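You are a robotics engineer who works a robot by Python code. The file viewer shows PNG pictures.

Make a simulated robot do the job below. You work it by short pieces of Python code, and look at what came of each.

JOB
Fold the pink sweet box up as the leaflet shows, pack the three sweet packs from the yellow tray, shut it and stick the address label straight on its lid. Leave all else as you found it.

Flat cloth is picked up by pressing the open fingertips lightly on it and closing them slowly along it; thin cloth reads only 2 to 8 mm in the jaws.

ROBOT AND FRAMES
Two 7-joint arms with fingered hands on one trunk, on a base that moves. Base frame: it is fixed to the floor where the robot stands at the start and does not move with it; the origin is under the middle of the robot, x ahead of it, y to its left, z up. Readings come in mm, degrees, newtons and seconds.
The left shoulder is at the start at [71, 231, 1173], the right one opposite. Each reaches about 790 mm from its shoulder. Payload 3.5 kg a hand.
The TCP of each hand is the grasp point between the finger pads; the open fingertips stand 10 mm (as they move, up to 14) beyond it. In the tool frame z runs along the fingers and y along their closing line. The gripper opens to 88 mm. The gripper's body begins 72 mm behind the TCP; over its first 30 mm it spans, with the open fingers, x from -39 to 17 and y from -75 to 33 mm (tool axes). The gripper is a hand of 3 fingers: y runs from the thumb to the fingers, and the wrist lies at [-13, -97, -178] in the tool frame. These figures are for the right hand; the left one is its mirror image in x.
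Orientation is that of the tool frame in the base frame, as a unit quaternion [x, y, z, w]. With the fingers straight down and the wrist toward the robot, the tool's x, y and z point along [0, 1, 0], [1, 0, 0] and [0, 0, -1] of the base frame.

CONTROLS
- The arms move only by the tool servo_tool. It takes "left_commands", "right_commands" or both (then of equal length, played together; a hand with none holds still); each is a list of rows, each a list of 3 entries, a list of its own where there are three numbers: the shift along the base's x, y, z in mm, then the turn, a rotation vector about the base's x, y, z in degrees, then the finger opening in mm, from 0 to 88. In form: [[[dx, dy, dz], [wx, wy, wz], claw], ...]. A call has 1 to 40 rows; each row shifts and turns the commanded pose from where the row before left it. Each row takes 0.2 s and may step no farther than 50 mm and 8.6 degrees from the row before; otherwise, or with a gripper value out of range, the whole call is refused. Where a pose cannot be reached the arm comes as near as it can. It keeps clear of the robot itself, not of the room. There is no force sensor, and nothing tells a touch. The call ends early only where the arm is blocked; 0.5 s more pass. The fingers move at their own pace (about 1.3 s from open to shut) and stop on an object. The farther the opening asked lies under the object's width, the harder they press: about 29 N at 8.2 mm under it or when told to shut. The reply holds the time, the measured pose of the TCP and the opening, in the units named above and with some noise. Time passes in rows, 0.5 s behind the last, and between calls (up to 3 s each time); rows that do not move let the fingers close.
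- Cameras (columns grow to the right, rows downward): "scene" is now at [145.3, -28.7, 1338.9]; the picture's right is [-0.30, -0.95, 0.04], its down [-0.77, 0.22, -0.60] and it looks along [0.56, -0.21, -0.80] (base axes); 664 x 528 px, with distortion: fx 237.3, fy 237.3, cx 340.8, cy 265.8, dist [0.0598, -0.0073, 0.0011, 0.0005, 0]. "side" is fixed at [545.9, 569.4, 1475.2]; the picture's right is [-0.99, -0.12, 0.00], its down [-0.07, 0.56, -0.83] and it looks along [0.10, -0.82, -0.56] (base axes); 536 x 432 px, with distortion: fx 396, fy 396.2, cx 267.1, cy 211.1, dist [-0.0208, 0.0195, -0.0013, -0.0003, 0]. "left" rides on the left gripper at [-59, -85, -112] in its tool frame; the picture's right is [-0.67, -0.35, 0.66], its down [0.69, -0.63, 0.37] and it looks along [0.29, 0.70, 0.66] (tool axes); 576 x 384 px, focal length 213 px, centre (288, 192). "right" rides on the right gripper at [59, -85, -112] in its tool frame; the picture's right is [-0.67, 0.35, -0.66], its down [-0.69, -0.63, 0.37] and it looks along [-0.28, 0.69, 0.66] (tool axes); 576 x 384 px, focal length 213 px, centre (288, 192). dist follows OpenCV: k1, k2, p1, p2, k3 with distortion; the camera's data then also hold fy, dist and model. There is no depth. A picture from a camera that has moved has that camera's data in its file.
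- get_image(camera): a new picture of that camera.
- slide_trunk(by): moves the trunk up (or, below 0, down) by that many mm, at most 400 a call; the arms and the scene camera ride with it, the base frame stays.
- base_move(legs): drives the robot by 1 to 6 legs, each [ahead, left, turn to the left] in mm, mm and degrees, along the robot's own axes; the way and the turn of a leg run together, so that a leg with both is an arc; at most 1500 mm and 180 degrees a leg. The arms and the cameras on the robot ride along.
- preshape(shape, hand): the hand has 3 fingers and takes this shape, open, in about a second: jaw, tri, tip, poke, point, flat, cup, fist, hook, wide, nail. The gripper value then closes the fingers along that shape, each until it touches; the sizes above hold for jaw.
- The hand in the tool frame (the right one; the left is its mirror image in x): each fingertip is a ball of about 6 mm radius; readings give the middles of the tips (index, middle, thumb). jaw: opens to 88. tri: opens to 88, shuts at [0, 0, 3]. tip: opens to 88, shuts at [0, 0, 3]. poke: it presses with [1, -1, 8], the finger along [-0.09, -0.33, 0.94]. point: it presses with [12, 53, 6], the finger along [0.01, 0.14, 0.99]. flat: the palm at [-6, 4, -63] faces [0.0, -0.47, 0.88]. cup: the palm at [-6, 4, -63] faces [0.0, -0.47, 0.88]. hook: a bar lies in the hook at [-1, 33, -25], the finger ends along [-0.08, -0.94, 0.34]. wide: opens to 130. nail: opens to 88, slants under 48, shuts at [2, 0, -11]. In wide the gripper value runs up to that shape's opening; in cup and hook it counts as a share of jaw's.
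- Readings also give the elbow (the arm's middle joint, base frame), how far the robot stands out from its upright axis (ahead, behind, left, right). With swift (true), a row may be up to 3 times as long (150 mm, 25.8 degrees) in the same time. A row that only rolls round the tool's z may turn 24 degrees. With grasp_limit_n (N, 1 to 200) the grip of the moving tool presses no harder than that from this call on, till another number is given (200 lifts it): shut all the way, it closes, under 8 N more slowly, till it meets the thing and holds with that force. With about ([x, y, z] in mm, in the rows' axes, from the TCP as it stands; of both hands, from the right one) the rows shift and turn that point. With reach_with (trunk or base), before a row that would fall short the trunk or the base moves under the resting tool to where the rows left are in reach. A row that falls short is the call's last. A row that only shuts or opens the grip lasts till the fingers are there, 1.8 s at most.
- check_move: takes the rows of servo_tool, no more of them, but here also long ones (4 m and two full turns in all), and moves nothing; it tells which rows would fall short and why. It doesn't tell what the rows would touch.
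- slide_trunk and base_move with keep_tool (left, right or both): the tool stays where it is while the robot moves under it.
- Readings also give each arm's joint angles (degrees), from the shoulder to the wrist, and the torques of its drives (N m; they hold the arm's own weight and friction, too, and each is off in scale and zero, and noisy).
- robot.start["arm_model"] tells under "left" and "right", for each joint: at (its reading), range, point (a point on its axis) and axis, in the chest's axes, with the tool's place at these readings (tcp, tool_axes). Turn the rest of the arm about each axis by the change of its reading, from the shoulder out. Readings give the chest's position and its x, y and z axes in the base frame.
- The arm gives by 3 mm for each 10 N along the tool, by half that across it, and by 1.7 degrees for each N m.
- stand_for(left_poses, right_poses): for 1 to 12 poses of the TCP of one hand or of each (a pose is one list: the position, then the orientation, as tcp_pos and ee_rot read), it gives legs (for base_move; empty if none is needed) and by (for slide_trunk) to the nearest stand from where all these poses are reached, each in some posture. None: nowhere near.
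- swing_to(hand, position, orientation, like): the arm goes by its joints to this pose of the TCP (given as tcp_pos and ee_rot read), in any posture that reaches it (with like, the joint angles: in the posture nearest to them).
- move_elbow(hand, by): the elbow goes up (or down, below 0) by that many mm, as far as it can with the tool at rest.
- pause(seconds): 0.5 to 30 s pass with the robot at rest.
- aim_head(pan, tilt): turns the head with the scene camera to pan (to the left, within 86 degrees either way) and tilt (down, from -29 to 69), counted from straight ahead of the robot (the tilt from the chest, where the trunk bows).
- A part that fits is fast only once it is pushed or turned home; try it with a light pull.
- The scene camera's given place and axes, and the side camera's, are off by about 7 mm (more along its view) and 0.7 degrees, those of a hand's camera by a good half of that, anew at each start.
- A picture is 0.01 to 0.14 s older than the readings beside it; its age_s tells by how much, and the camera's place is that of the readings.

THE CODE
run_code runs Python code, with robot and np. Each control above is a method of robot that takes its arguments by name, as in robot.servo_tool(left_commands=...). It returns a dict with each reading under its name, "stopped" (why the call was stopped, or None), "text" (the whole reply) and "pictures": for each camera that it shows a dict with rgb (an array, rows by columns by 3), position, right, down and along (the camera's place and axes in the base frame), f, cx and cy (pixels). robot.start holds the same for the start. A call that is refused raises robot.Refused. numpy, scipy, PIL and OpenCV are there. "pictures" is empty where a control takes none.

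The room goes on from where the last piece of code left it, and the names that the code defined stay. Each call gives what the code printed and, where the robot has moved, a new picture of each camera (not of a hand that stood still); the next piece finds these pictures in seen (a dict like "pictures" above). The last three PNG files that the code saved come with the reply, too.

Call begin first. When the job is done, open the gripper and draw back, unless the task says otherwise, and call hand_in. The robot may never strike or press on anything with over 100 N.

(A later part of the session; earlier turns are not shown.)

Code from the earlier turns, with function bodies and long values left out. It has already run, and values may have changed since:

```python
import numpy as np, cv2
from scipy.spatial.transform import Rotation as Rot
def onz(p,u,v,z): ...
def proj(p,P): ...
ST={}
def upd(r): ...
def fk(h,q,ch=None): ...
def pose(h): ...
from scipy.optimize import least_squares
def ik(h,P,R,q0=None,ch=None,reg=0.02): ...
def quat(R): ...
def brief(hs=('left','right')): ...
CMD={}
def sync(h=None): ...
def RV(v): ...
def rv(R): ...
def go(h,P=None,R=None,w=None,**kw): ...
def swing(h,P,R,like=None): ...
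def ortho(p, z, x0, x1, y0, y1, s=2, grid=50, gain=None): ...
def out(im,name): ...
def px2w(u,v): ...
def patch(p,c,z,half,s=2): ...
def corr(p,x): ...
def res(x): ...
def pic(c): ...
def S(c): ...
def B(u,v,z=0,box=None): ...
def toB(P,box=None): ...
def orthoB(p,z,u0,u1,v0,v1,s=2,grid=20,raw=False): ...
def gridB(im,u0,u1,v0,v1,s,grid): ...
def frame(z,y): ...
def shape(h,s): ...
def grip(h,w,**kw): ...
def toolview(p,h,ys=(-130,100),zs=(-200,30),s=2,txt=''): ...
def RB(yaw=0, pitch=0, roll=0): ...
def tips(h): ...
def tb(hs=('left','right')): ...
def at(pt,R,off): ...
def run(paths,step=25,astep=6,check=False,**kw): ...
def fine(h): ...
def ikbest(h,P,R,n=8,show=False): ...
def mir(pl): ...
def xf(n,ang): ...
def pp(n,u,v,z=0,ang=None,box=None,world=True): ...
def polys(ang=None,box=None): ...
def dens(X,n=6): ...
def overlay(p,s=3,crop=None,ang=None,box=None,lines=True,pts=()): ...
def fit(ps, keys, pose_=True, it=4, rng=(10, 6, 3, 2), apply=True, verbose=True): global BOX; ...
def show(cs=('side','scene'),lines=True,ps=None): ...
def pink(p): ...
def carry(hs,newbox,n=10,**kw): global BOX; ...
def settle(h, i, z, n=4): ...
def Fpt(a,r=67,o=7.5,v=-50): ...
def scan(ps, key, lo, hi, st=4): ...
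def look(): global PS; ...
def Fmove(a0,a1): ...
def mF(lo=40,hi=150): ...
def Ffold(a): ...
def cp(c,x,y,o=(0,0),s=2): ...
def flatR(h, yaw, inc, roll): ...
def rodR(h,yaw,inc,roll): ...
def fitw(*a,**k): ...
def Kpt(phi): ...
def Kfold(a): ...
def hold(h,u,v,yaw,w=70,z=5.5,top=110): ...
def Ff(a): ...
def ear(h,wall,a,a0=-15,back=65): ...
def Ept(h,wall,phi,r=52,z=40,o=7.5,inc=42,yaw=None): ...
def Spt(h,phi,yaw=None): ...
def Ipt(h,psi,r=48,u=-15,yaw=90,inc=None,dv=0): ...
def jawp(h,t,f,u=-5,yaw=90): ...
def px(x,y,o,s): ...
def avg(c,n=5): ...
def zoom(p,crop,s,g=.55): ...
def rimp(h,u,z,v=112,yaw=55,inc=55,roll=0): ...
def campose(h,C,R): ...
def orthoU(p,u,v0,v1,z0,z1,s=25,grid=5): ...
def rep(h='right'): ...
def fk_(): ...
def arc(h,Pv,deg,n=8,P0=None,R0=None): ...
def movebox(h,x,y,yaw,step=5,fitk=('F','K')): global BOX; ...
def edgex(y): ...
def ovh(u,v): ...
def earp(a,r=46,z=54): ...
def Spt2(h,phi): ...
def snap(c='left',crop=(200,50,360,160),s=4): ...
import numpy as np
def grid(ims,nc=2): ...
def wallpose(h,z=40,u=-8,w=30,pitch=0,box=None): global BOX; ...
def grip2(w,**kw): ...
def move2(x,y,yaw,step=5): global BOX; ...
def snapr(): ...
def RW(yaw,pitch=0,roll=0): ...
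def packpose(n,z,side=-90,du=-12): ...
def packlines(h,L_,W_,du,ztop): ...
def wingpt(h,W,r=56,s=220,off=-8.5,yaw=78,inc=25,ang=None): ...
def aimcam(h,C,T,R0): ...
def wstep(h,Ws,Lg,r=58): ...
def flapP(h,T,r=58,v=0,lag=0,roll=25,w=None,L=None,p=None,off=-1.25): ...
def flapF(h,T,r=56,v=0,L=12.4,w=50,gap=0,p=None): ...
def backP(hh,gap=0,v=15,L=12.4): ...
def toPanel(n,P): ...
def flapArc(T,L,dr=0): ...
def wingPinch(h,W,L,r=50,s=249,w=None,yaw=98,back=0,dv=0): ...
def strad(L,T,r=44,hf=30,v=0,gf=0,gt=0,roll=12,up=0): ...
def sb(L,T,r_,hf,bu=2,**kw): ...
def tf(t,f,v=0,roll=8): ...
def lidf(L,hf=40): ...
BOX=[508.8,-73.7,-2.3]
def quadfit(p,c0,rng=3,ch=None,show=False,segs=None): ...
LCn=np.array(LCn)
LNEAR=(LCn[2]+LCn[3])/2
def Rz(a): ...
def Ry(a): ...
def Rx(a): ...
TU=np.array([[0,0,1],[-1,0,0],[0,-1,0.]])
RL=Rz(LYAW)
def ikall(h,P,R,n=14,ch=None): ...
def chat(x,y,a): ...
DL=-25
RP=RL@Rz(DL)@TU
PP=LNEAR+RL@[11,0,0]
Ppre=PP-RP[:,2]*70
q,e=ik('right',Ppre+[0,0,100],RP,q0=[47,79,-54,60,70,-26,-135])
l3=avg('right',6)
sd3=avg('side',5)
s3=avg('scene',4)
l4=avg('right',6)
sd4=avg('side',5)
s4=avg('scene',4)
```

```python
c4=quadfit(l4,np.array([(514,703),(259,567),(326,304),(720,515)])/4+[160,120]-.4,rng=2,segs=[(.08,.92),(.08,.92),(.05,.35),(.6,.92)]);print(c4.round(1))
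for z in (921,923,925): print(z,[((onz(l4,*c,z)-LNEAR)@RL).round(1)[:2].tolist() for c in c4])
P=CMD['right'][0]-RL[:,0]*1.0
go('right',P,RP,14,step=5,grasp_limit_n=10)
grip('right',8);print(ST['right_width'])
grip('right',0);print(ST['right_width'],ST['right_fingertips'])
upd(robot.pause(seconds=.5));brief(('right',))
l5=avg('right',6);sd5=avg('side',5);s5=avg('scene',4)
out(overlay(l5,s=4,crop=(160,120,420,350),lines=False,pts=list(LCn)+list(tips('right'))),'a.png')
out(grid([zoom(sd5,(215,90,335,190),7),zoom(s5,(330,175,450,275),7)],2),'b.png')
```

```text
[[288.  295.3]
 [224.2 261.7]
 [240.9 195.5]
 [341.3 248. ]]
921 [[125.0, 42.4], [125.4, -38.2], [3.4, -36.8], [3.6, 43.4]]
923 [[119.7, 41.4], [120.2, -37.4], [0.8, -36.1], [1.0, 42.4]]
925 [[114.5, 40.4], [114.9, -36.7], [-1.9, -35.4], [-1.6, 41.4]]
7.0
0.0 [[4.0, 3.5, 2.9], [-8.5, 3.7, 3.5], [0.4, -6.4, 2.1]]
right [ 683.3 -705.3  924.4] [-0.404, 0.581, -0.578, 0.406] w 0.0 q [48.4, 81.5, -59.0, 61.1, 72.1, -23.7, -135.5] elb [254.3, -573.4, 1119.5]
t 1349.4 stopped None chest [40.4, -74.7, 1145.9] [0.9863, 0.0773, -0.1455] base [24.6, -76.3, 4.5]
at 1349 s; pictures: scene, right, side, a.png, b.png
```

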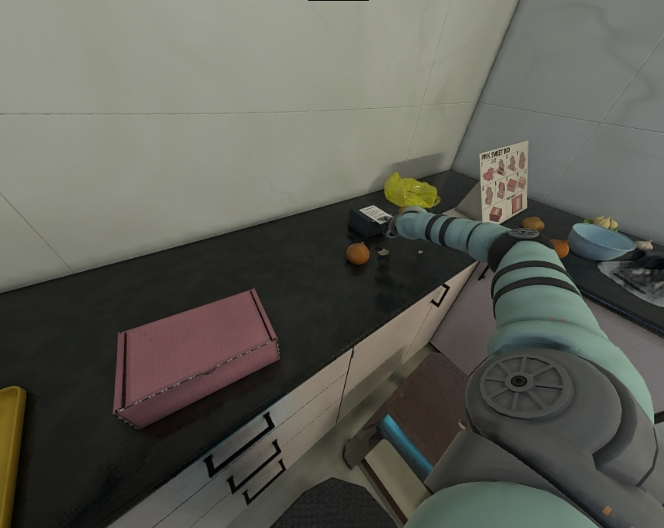

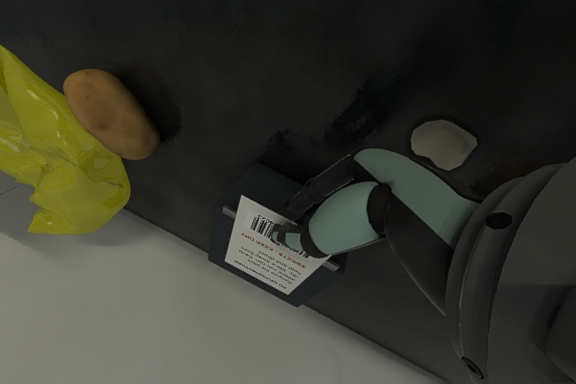

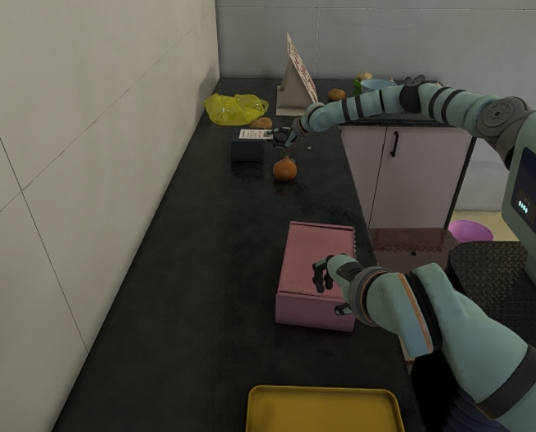

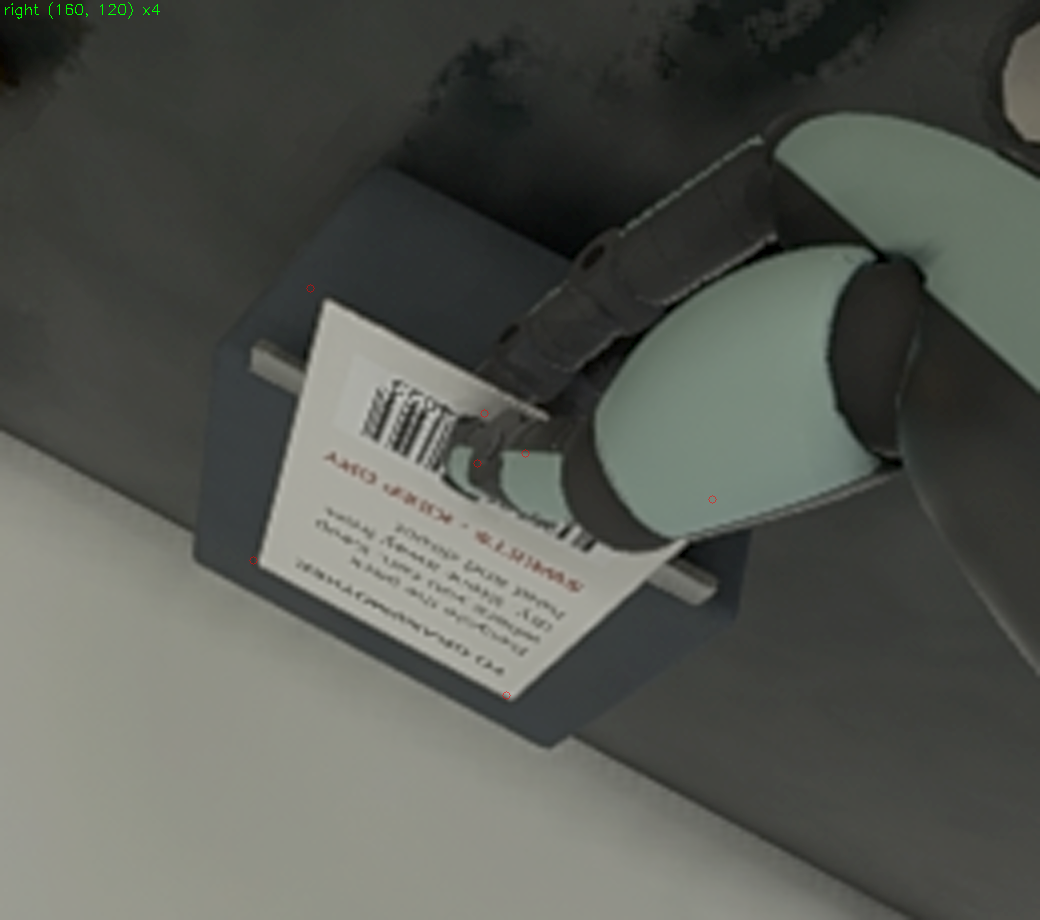

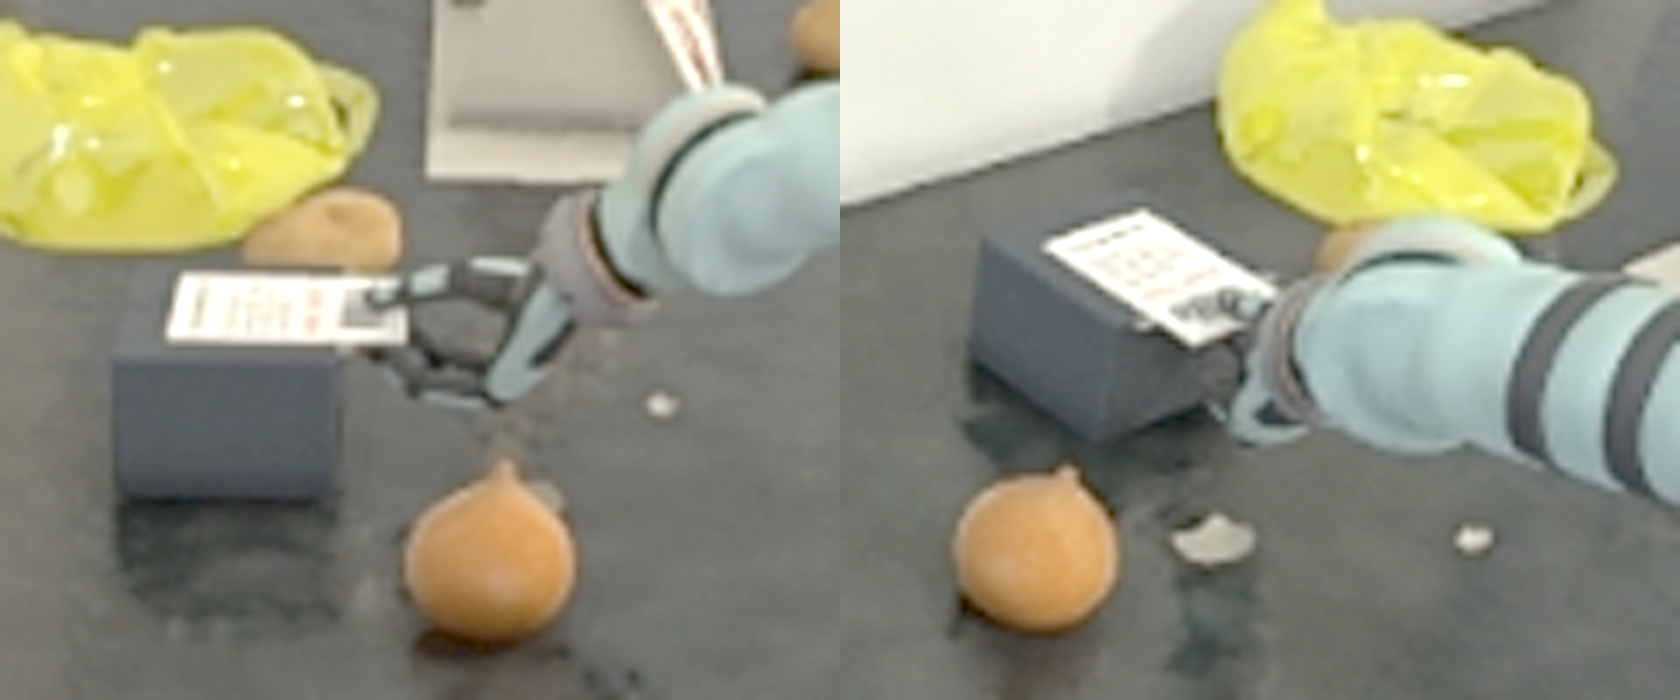

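```python
P0=CMD['right'][0].copy()
def shots(tag=''):
    global l5,sd5,s5
    l5=avg('right',5);sd5=avg('side',4)
    return zoom(l5,(170,130,390,330),4),zoom(sd5,(215,80,335,189),7.34)
ims=[]
for dz in (4,10):
    go('right',P0+[0,0,dz],RP,0,step=1.5);brief(('right',));print(ST['right_fingertips'],ST['right_joint torques'])
    a,b=shots();ims+=[a,cv2.resize(np.array(b),(np.array(a).shape[1],np.array(a).shape[0]))]
out(grid([np.array(i) for i in ims],2),'a.png')
```

```text
right [ 684.2 -707.3  925. ] [-0.405, 0.581, -0.578, 0.405] w 0.2 q [48.4, 82.0, -59.0, 61.6, 72.4, -24.0, -135.5] elb [257.1, -573.8, 1116.8]
t 1350.1 stopped None chest [41.0, -76.7, 1146.2] [0.9862, 0.0774, -0.1464] base [24.6, -76.3, 4.5]
[[4.1, 4.2, 2.8], [-9.2, 4.4, 2.5], [-0.1, -5.0, 1.7]] [10.19, 12.82, 5.43, -0.86, -0.32, 0.45, -0.04]
right [ 682.5 -707.1  931. ] [-0.405, 0.582, -0.577, 0.404] w 0.1 q [48.4, 82.9, -58.9, 62.6, 72.8, -24.6, -135.4] elb [250.0, -576.1, 1124.0]
t 1351.3 stopped None chest [41.7, -75.9, 1145.7] [0.9862, 0.0774, -0.1467] base [24.5, -76.3, 4.5]
[[5.0, 3.3, 2.8], [-10.1, 9.9, 5.1], [0.5, -4.1, 2.1]] [13.52, 16.54, 7.91, -2.62, -0.59, 1.22, -0.06]
at 1351 s; pictures: scene, right, side, a.png
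```

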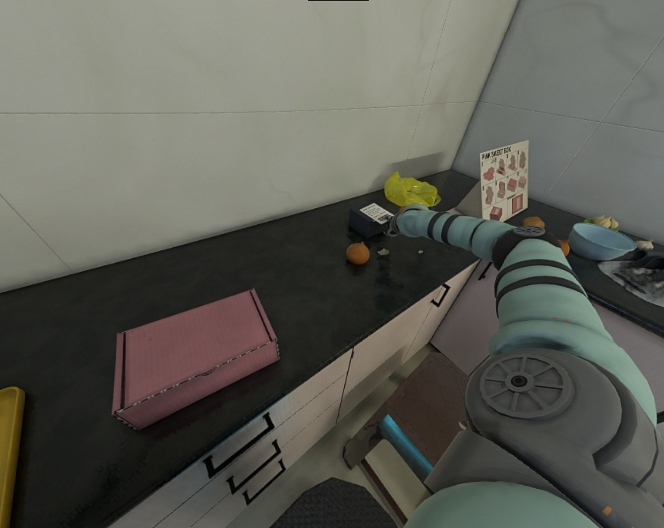

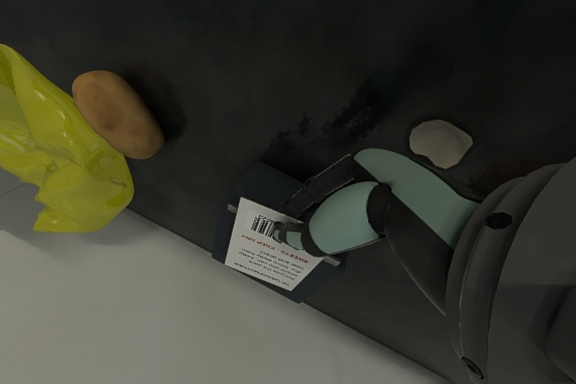

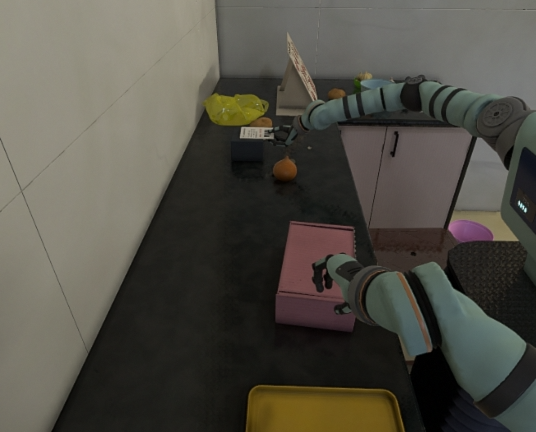

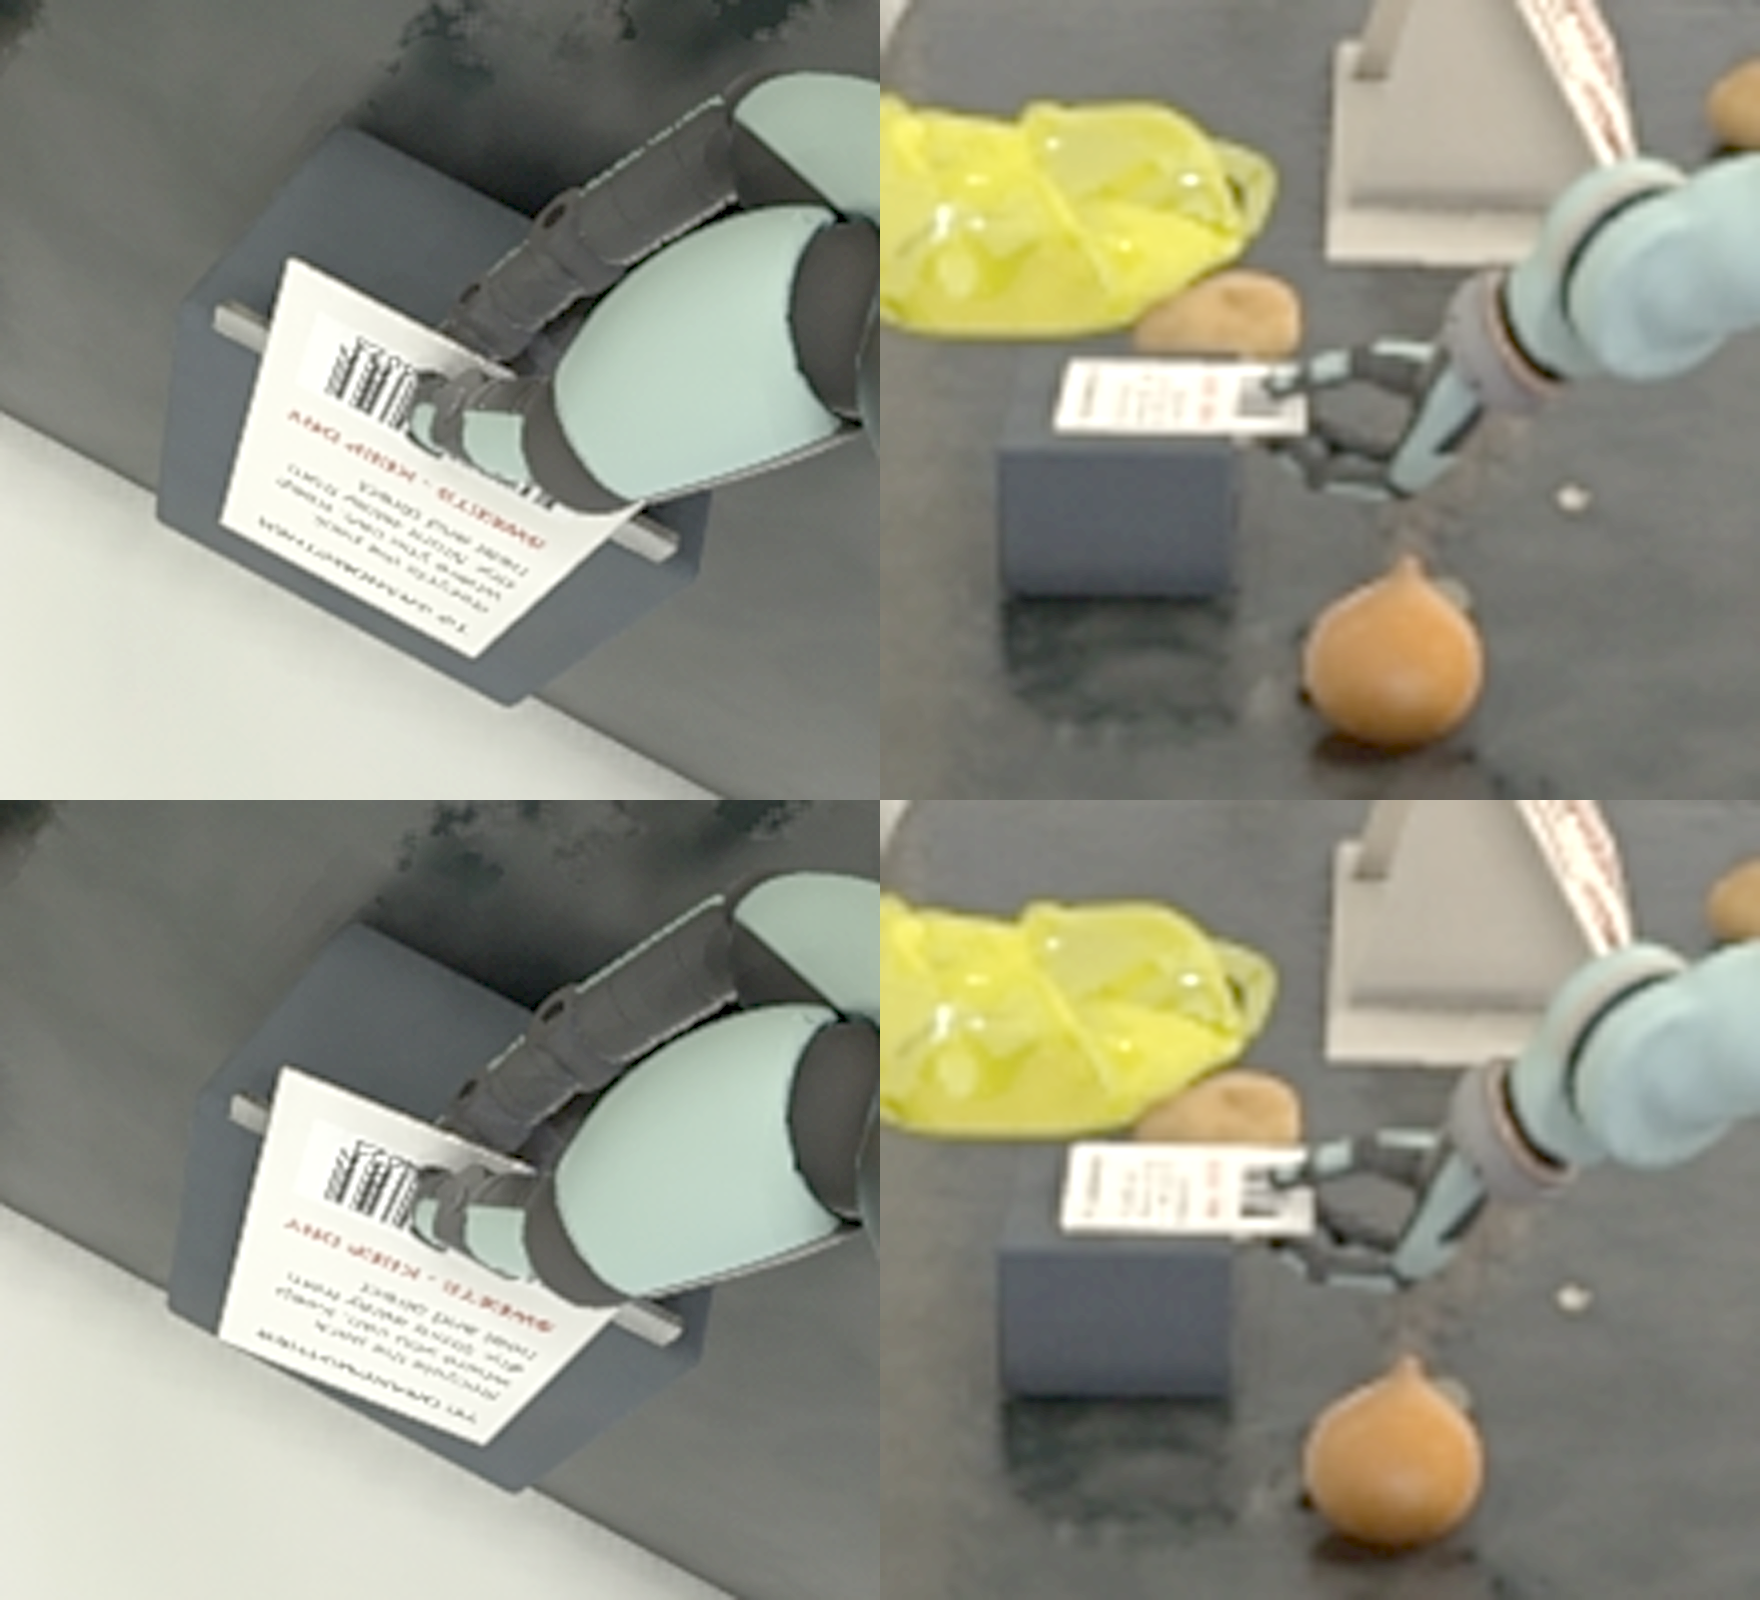

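```python
go('right',P0+[0,0,2],RP,0,step=1.5);print(ST['right_fingertips'],ST['right_joint torques'],pose('right')[0])
go('right',P0+[0,0,2]-RL[:,0]*10,RP,0,step=1.5);print(ST['right_fingertips'],ST['right_joint torques'],pose('right')[0])
ims=[]
a,b=shots();ims+=[a,cv2.resize(np.array(b),(np.array(a).shape[1],np.array(a).shape[0]))]
go('right',P0+[0,0,14]-RL[:,0]*14,RP,0,step=2);print(ST['right_fingertips'],ST['right_joint torques'],pose('right')[0])
a,b=shots();ims+=[a,cv2.resize(np.array(b),(np.array(a).shape[1],np.array(a).shape[0]))]
out(grid([np.array(i) for i in ims],2),'a.png')
```

```text
[[3.7, 4.0, 2.5], [-10.5, 5.0, 3.4], [0.5, -4.1, 2.1]] [10.12, 12.94, 5.74, -0.64, -0.39, 0.71, -0.04] [ 684.  -707.5  926.2]
[[5.1, 6.3, 3.8], [-9.3, 3.3, 1.9], [0.2, -4.9, 1.3]] [8.58, 11.94, 4.51, -1.17, -0.16, 0.22, -0.06] [ 672.7 -707.3  926. ]
[[4.8, 4.6, 3.5], [-9.3, 3.3, 1.9], [0.2, -4.9, 1.3]] [8.58, 12.57, 4.56, -0.8, -0.16, 0.2, -0.04] [ 668.9 -708.9  936.2]
at 1357 s; pictures: scene, right, side, a.png
```

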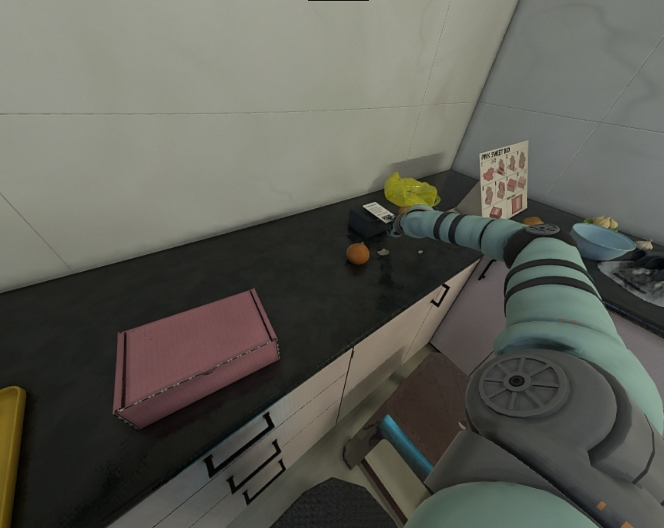

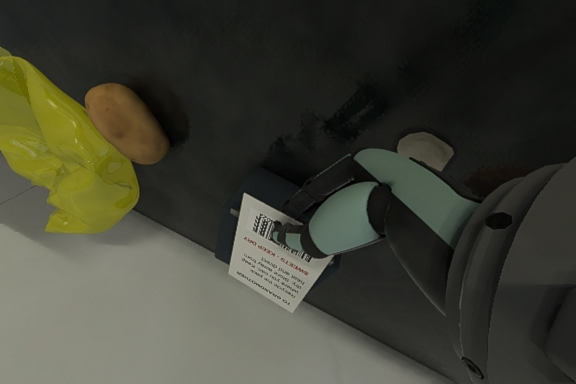

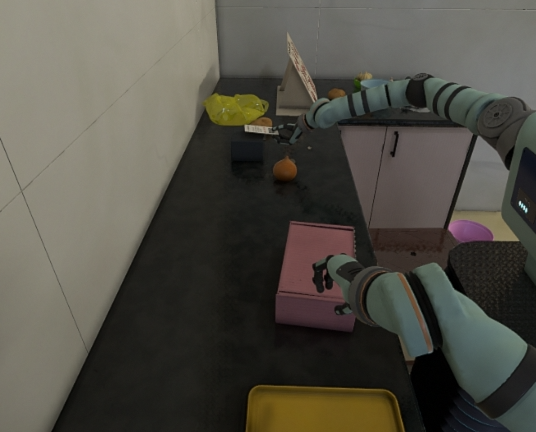

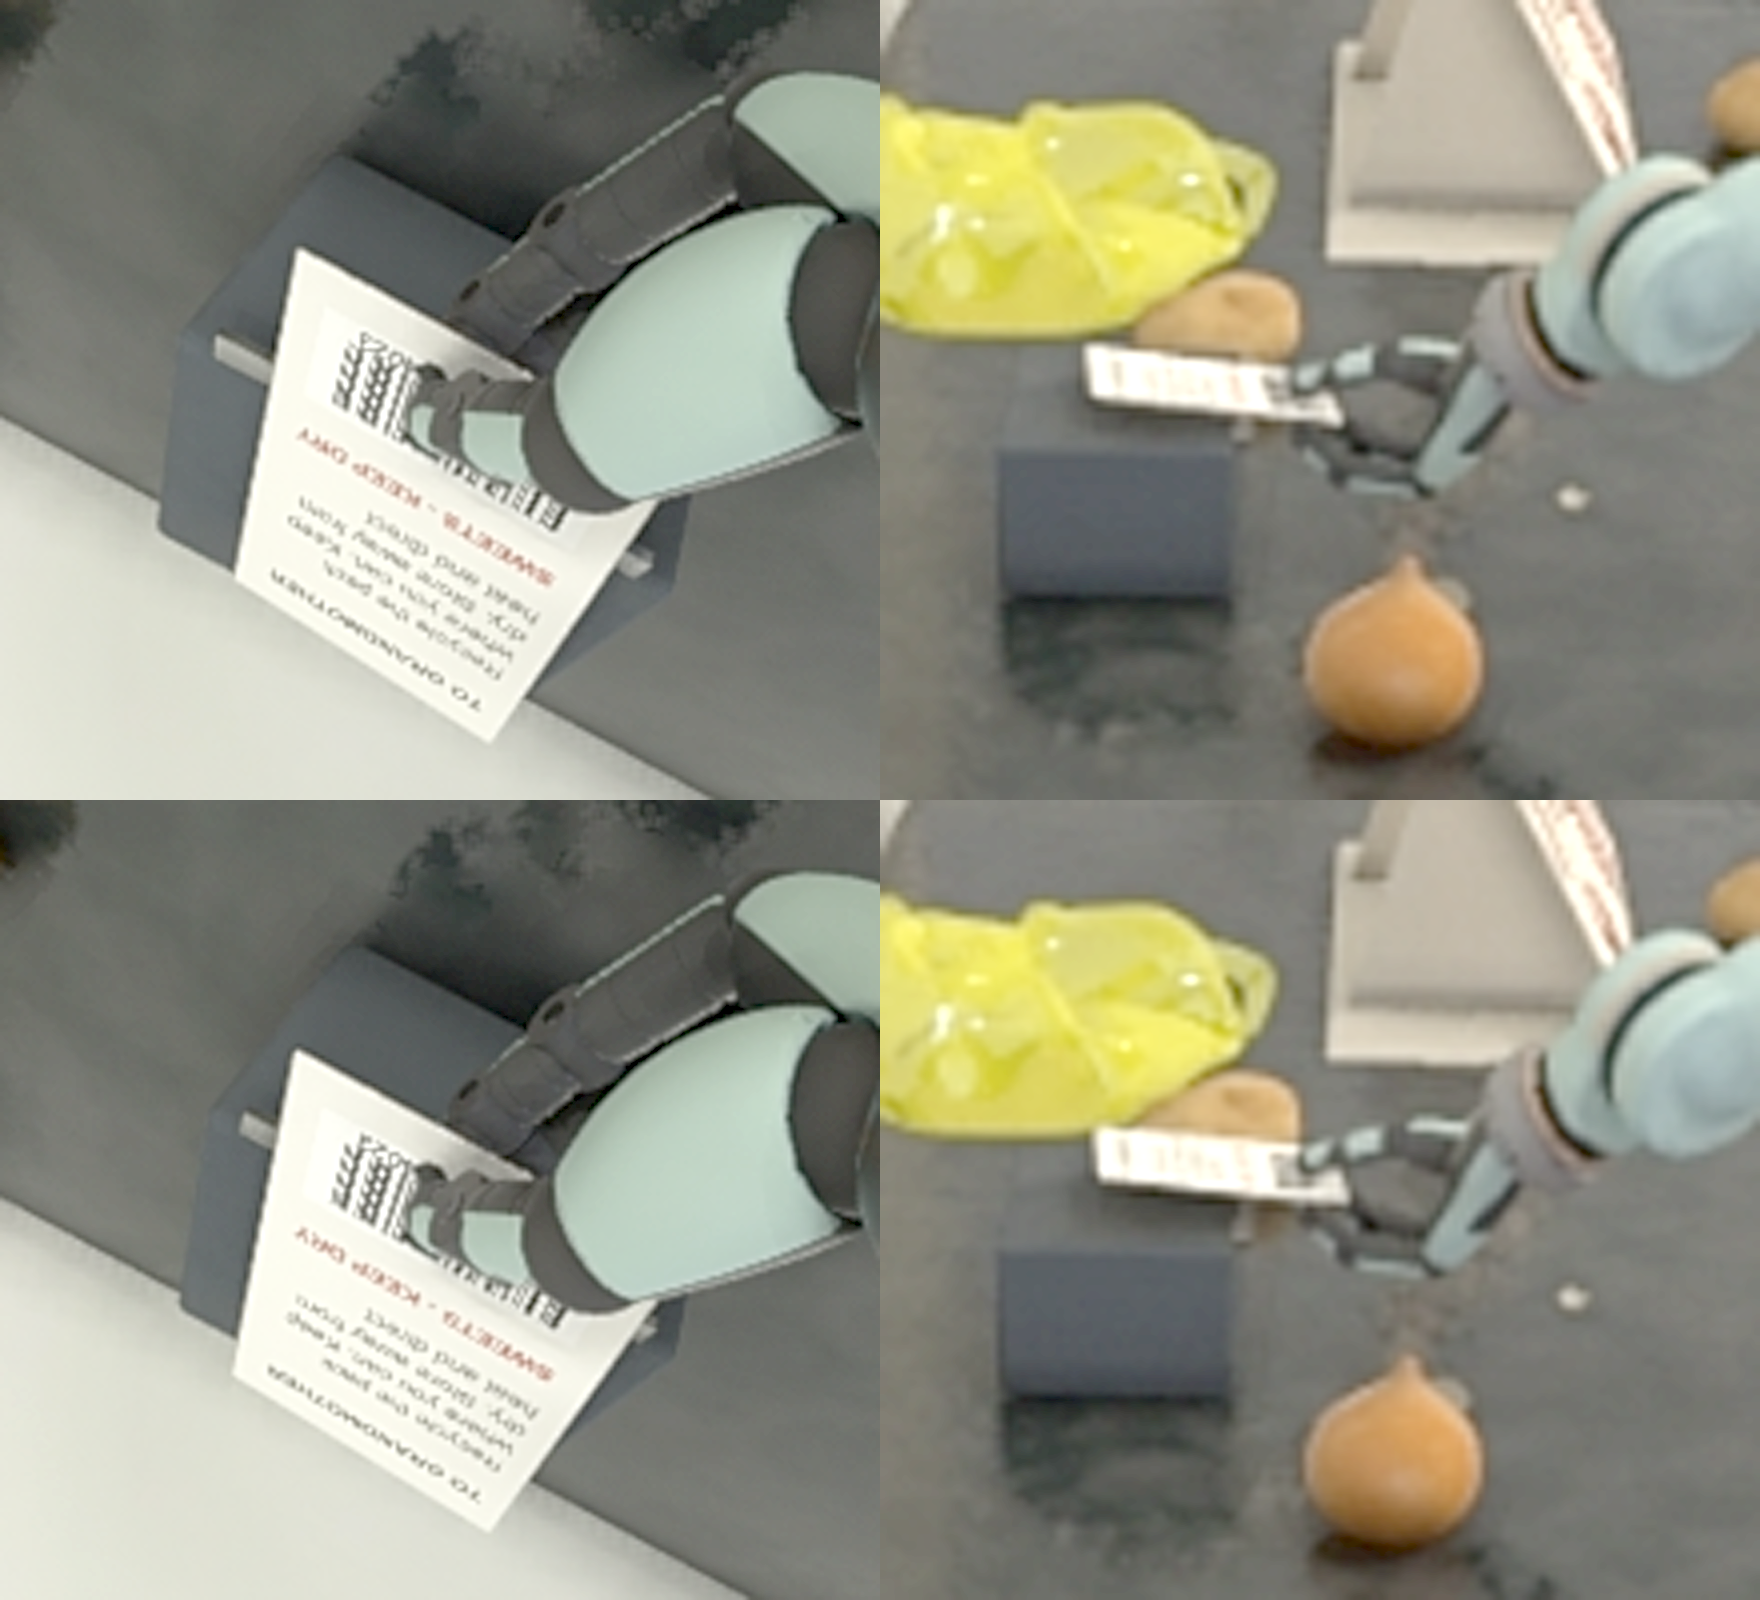

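```python
go('right',P0+[0,0,60]-RL[:,0]*40,RP,0,step=8)
go('right',[620,-620,1030],RP,0,step=12)
brief(('right',));print(ST['right_fingertips'])
l6=avg('right',6);s6=avg('scene',4);sd6=avg('side',4)
out(zoom(l6,(200,160,380,330),6),'a.png')
out(grid([zoom(sd6,(215,70,335,170),7),zoom(s6,(320,150,440,250),7)],2),'b.png')
```

```text
right [ 619.  -619.7 1029. ] [-0.404, 0.581, -0.579, 0.406] w 0.5 q [44.6, 104.2, -51.7, 101.0, 61.1, -42.4, -99.7] elb [182.2, -593.9, 1211.3]
t 1360.4 stopped None chest [40.7, -74.5, 1146.1] [0.9864, 0.0772, -0.1452] base [24.6, -76.3, 4.5]
[[4.8, 4.6, 3.5], [-9.3, 3.3, 1.9], [0.2, -4.9, 1.3]]
at 1360 s; pictures: scene, right, side, a.png, b.png
```

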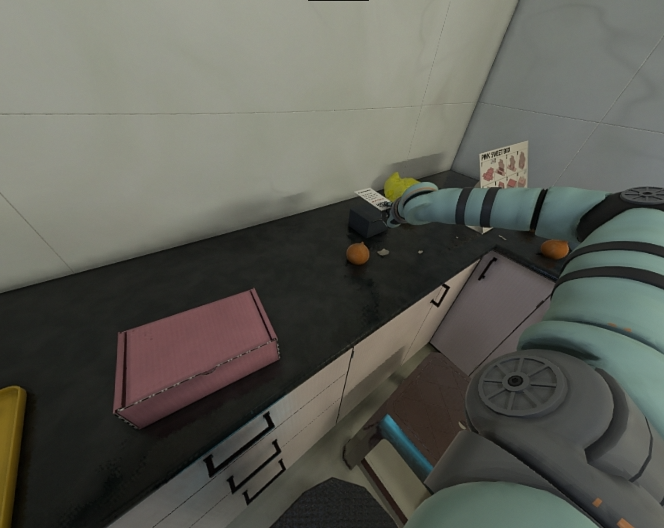

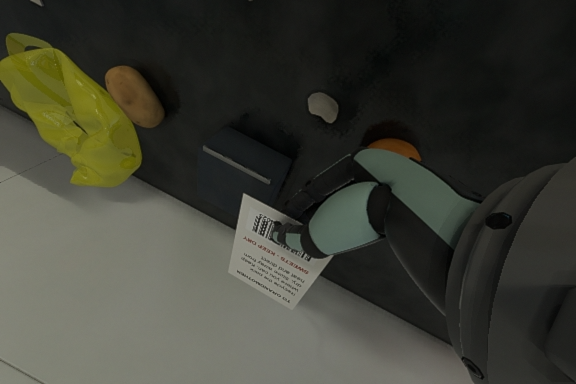

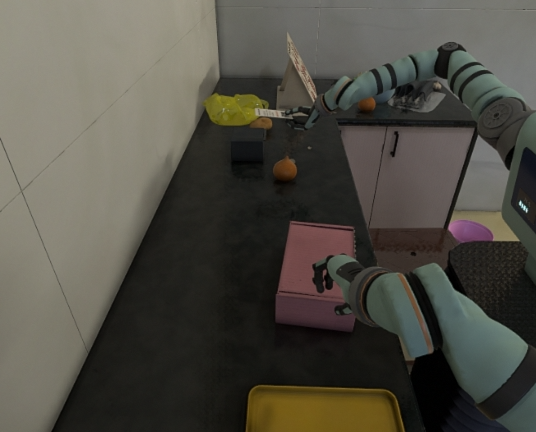

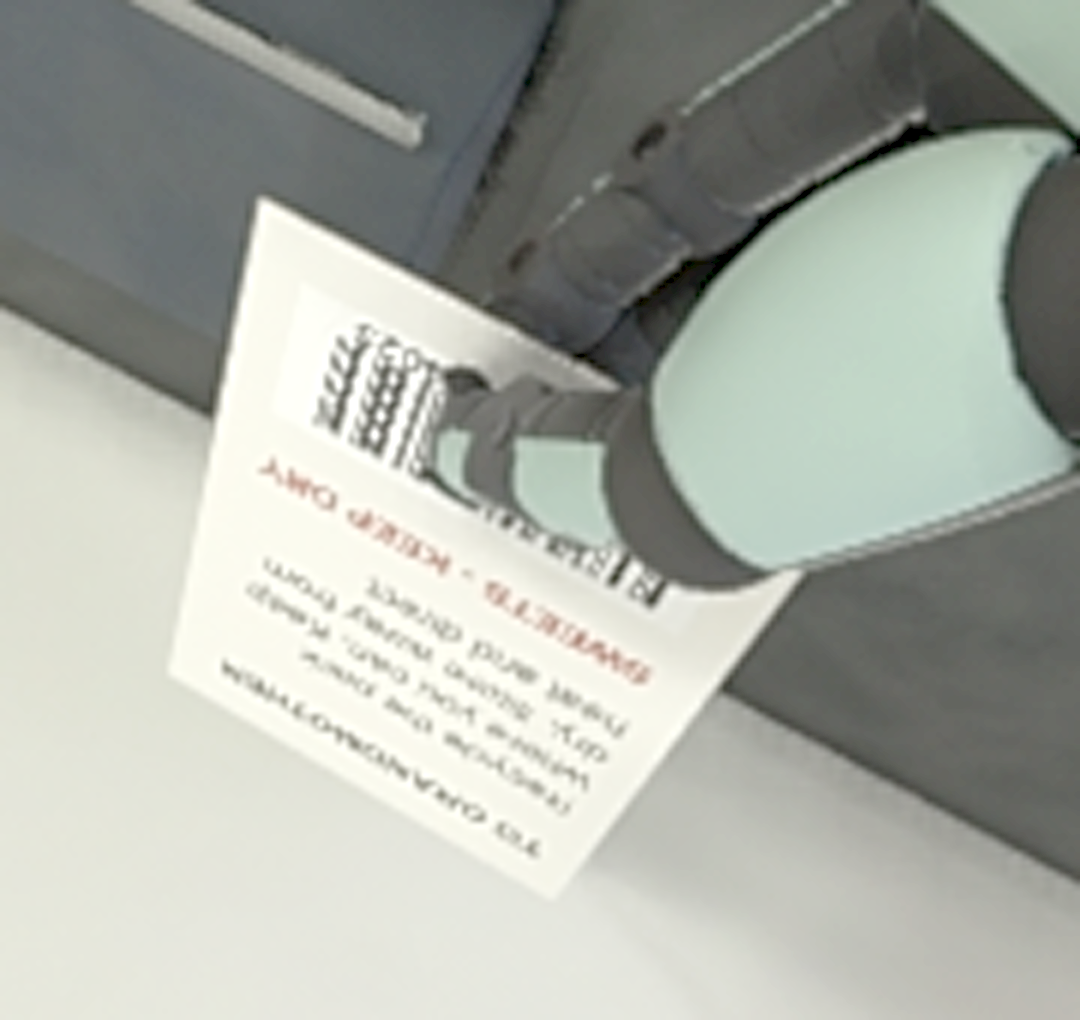

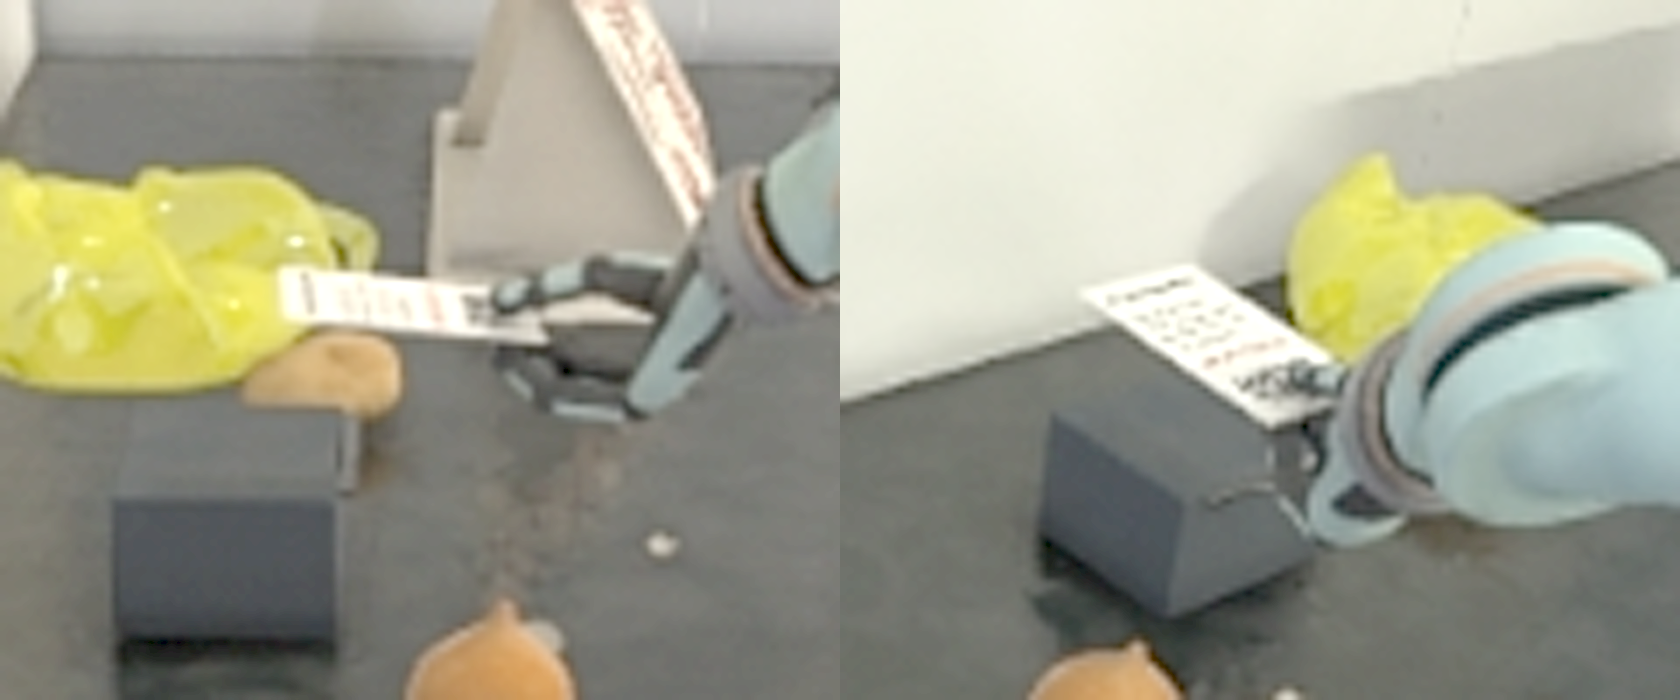

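```python
LL,LW=116.5,78.
LM=np.array([[LL,LW/2,0],[LL,-LW/2,0],[0,-LW/2,0],[0,LW/2,0]])
def labpnp(p,c,X0,R0,w=(1,1,1,.3)):
    def f(x):
        R=RV(x[3:])@R0;return ((proj(p,X0+x[:3]+LM@R.T)-c)*np.array(w)[:,None]).ravel()
    s=least_squares(f,np.zeros(6));return X0+s.x[:3],RV(s.x[3:])@R0,np.abs(s.fun).max()
def ypr(R): return Rot.from_matrix(R).as_euler('ZYX',degrees=True).round(1)
SEG=[(.08,.92),(.08,.92),(.05,.5),(.3,.92)]
c6=quadfit(l6,np.array([(553,898),(168,672),(260,196),(870,495)])/6+[200,160]-.4,rng=2,segs=SEG);print(c6.round(1))
P,R=pose('right')
X,Rl,e=labpnp(l6,c6,P-RL[:,0]*11,RL);print(X.round(1),ypr(Rl),e)
HX,HR=R.T@(X-P),R.T@Rl;print('in tool',HX.round(1),HR.round(3));print('TCP in label',(Rl.T@(P-X)).round(1))
for b in [(-60,60,4),(-100,60,4),(-80,120,4),(-60,150,0),(-40,150,-10),(-40,60,15),(-100,200,0)]:
    Rt=Rz(BOX[2])@Ry(14)@HR.T;Xt=B(-58,-12,106);Pt=Xt-Rt@HX
    q,e=ik('right',Pt,Rt,q0=[90,55,-85,110,80,-95,-45],ch=chat(*b))
    Rl_=RB(-60,25);Pl=B(45,-12,88)
    ql,el=ik('left',Pl,Rl_,ch=chat(*b))
    print(b,q.round(),round(e,1),fk('right',q,chat(*b))[2][3].round(),'| L',ql.round(),round(el,1))
```

```text
[[291.7 309.8]
 [227.5 271.9]
 [242.8 192.3]
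 [341.6 244.1]]
[ 609.6 -620.4 1023.9] [ 9.5 -6.9  4.1] 0.20240385825943577
in tool [ 3.9  5.1 -8.6] [[-0.5 -0.9  0.1]
 [-0.1 -0.1 -1. ]
 [ 0.9 -0.5 -0.1]]
TCP in label [ 9.9 -0.5  4. ]
(-60, 60, 4) [ 105.   44. -101.  110.  107. -114.  -24.] 0.0 [ 322. -230. 1220.] | L [ 80.   8. -54.  51.  92. -39. -14.] 0.0
(-100, 60, 4) [ 101.   43.  -97.  101.  104. -114.  -32.] 0.0 [ 285. -230. 1202.] | L [ 104.   -4. -138.   19.   32.   37.   89.] 0.4
(-80, 120, 4) [  99.   54.  -97.  112.  100. -113.  -32.] 0.0 [ 285. -228. 1207.] | L [ 94. -12. -58.  11. 126. -35. -46.] 6.9
(-60, 150, 0) [  99.   55.  -97.  115.   98. -112.  -34.] 0.0 [ 278. -226. 1205.] | L [ 88.  -4. -54.  31.  97. -33. -21.] 0.1
(-40, 150, -10) [ 100.   43.  -95.  109.   97. -112.  -37.] 0.0 [ 264. -224. 1198.] | L [ 72.  14. -47.  65.  64. -44.  14.] 0.0
(-40, 60, 15) [ 107.   58. -108.  125.  108. -114.  -12.] 0.0 [ 374. -221. 1242.] | L [ 87. -10. -51.  32. 104. -41. -32.] 0.1
(-100, 200, 0) [  93.   61.  -91.  108.   91. -107.  -49.] 0.0 [ 221. -207. 1189.] | L [ 96. -14. -76.  11. 135. -21. -44.] 43.5
at 1360 s; pictures: none, as the robot has not moved
```

```python
print(ST['stands out'])
b=ST['robot x, y, heading'];tx,ty,ta=-45,130,-8
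a=np.radians(b[2]+(ta-b[2])/2);d=np.array([tx-b[0],ty-b[1]])
leg=[float(d@[np.cos(a),np.sin(a)]),float(d@[-np.sin(a),np.cos(a)]),float(ta-b[2])];print(leg)
q,e=ik('left',*pose('left'),ch=chat(tx,ty,ta));print(q.round(),e,fk('left',q,chat(tx,ty,ta))[2][3].round())
r=upd(robot.base_move(legs=[leg],keep_tool='left'));sync('left');sync('right');CMD['right'][2]=0.
brief()
upd(robot.aim_head(pan=-12,tilt=40))
l7=avg('right',4);out(zoom(l7,(200,160,380,330),5),'a.png')
```

```text
[565.0, 260.0, 577.0, 607.0]
[-75.86763319742164, 204.07829927021024, -12.5]
[ 64.  60. -38. 112.  90. -62.  30.] 0.018857586478958098 [ 303.  531. 1097.]
left [ 498.3  150.2 1051.4] [0.946, 0.276, 0.046, 0.166] w 25.3 q [68.0, 63.9, -43.8, 112.9, 90.8, -56.2, 29.7] elb [297.0, 534.6, 1118.6]
right [ 420.  -532.3 1028.3] [-0.339, 0.621, -0.618, 0.341] w 0.5 q [44.6, 104.3, -51.7, 101.1, 61.2, -42.4, -99.7] elb [-2.4, -413.8, 1210.3]
t 1365.4 stopped None chest [-28.0, 123.3, 1144.5] [0.9801, -0.1347, -0.1458] base [-42.6, 128.0, -7.9]
at 1367 s; pictures: scene, right, side, a.png
```

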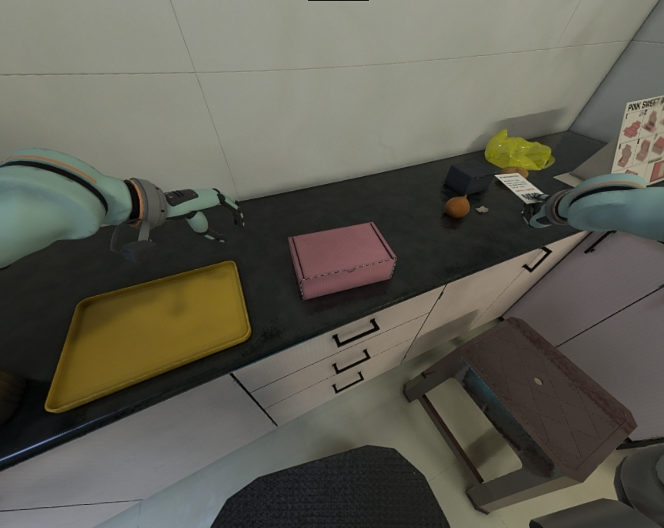

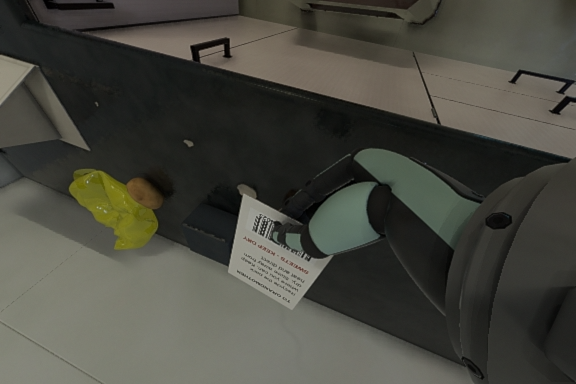

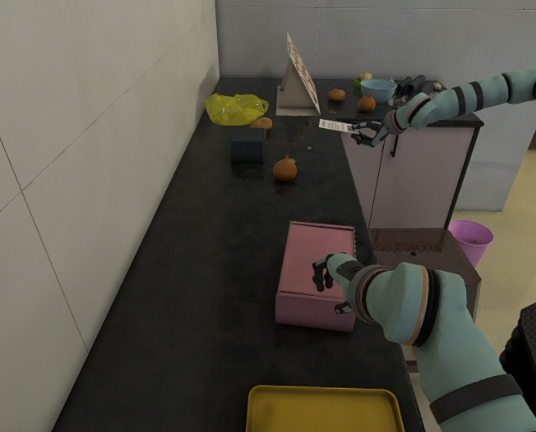

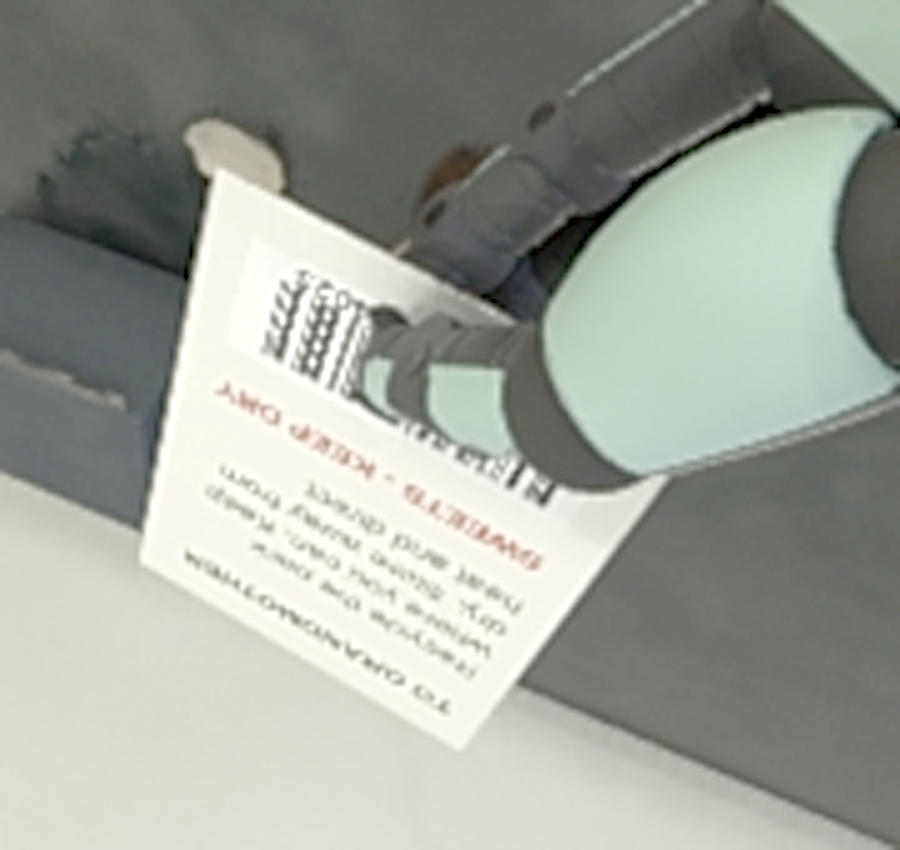

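```python
def labpose(ufar,v,zfar,th,dyaw=0,droll=0):
    Rl=Rz(BOX[2]+dyaw)@Ry(th)@Rx(droll);X=B(ufar,v,zfar)-Rl@[LL,0,0];Rt=Rl@HR.T
    return X-Rt@HX,Rt
Pt,Rt=labpose(60,-10,78+55,18);print(Pt.round(),toB(Pt).round())
Pc,Rc=CMD['right'][:2]
Rm=RV(rv(Rt@Rc.T)*.4)@Rc
path=[(np.array([470,-380,1040.]),Rm,0),(Pt+[0,0,15],Rt,0),(Pt,Rt,0)]
run({'right':path},step=18,astep=3,check=True)
run({'right':path},step=18,astep=3)
brief();print(ST['right_fingertips'])
l8=avg('right',6);s8=avg('scene',5);sd8=avg('side',5);lf8=avg('left',5)
out(zoom(l8,(120,80,440,380),3.5),'a.png')
out(grid([zoom(sd8,(250,170,400,330),5),zoom(s8,(270,170,420,330),5)],2),'b.png')
out(zoom(lf8,(0,0,576,384),2),'c.png')
```

```text
[ 468.  -83. 1022.] [-40. -11. 170.]
27 every row is in reach
right fingertips at the last pose, as now bent (base frame): [[467.0, -88.0, 1020.0], [473.0, -75.0, 1017.0], [472.0, -82.0, 1027.0]]
left [ 497.5  151.7 1051.9] [0.946, 0.275, 0.045, 0.167] w 25.3 q [68.1, 64.0, -43.7, 113.1, 90.8, -56.3, 29.9] elb [297.0, 534.6, 1118.6]
right [ 470.8  -81.9 1023.1] [-0.477, 0.661, -0.546, 0.194] w 0.5 q [96.8, 42.1, -76.5, 105.0, 115.9, -136.1, -32.9] elb [271.6, -242.1, 1186.8]
t 1372.5 stopped None chest [-28.2, 125.1, 1144.6] [0.9799, -0.1348, -0.147] base [-42.5, 127.9, -7.9]
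[[4.8, 4.6, 3.5], [-9.3, 3.3, 1.9], [0.2, -4.9, 1.3]]
at 1372 s; pictures: scene, right, side, a.png, b.png, c.png
```

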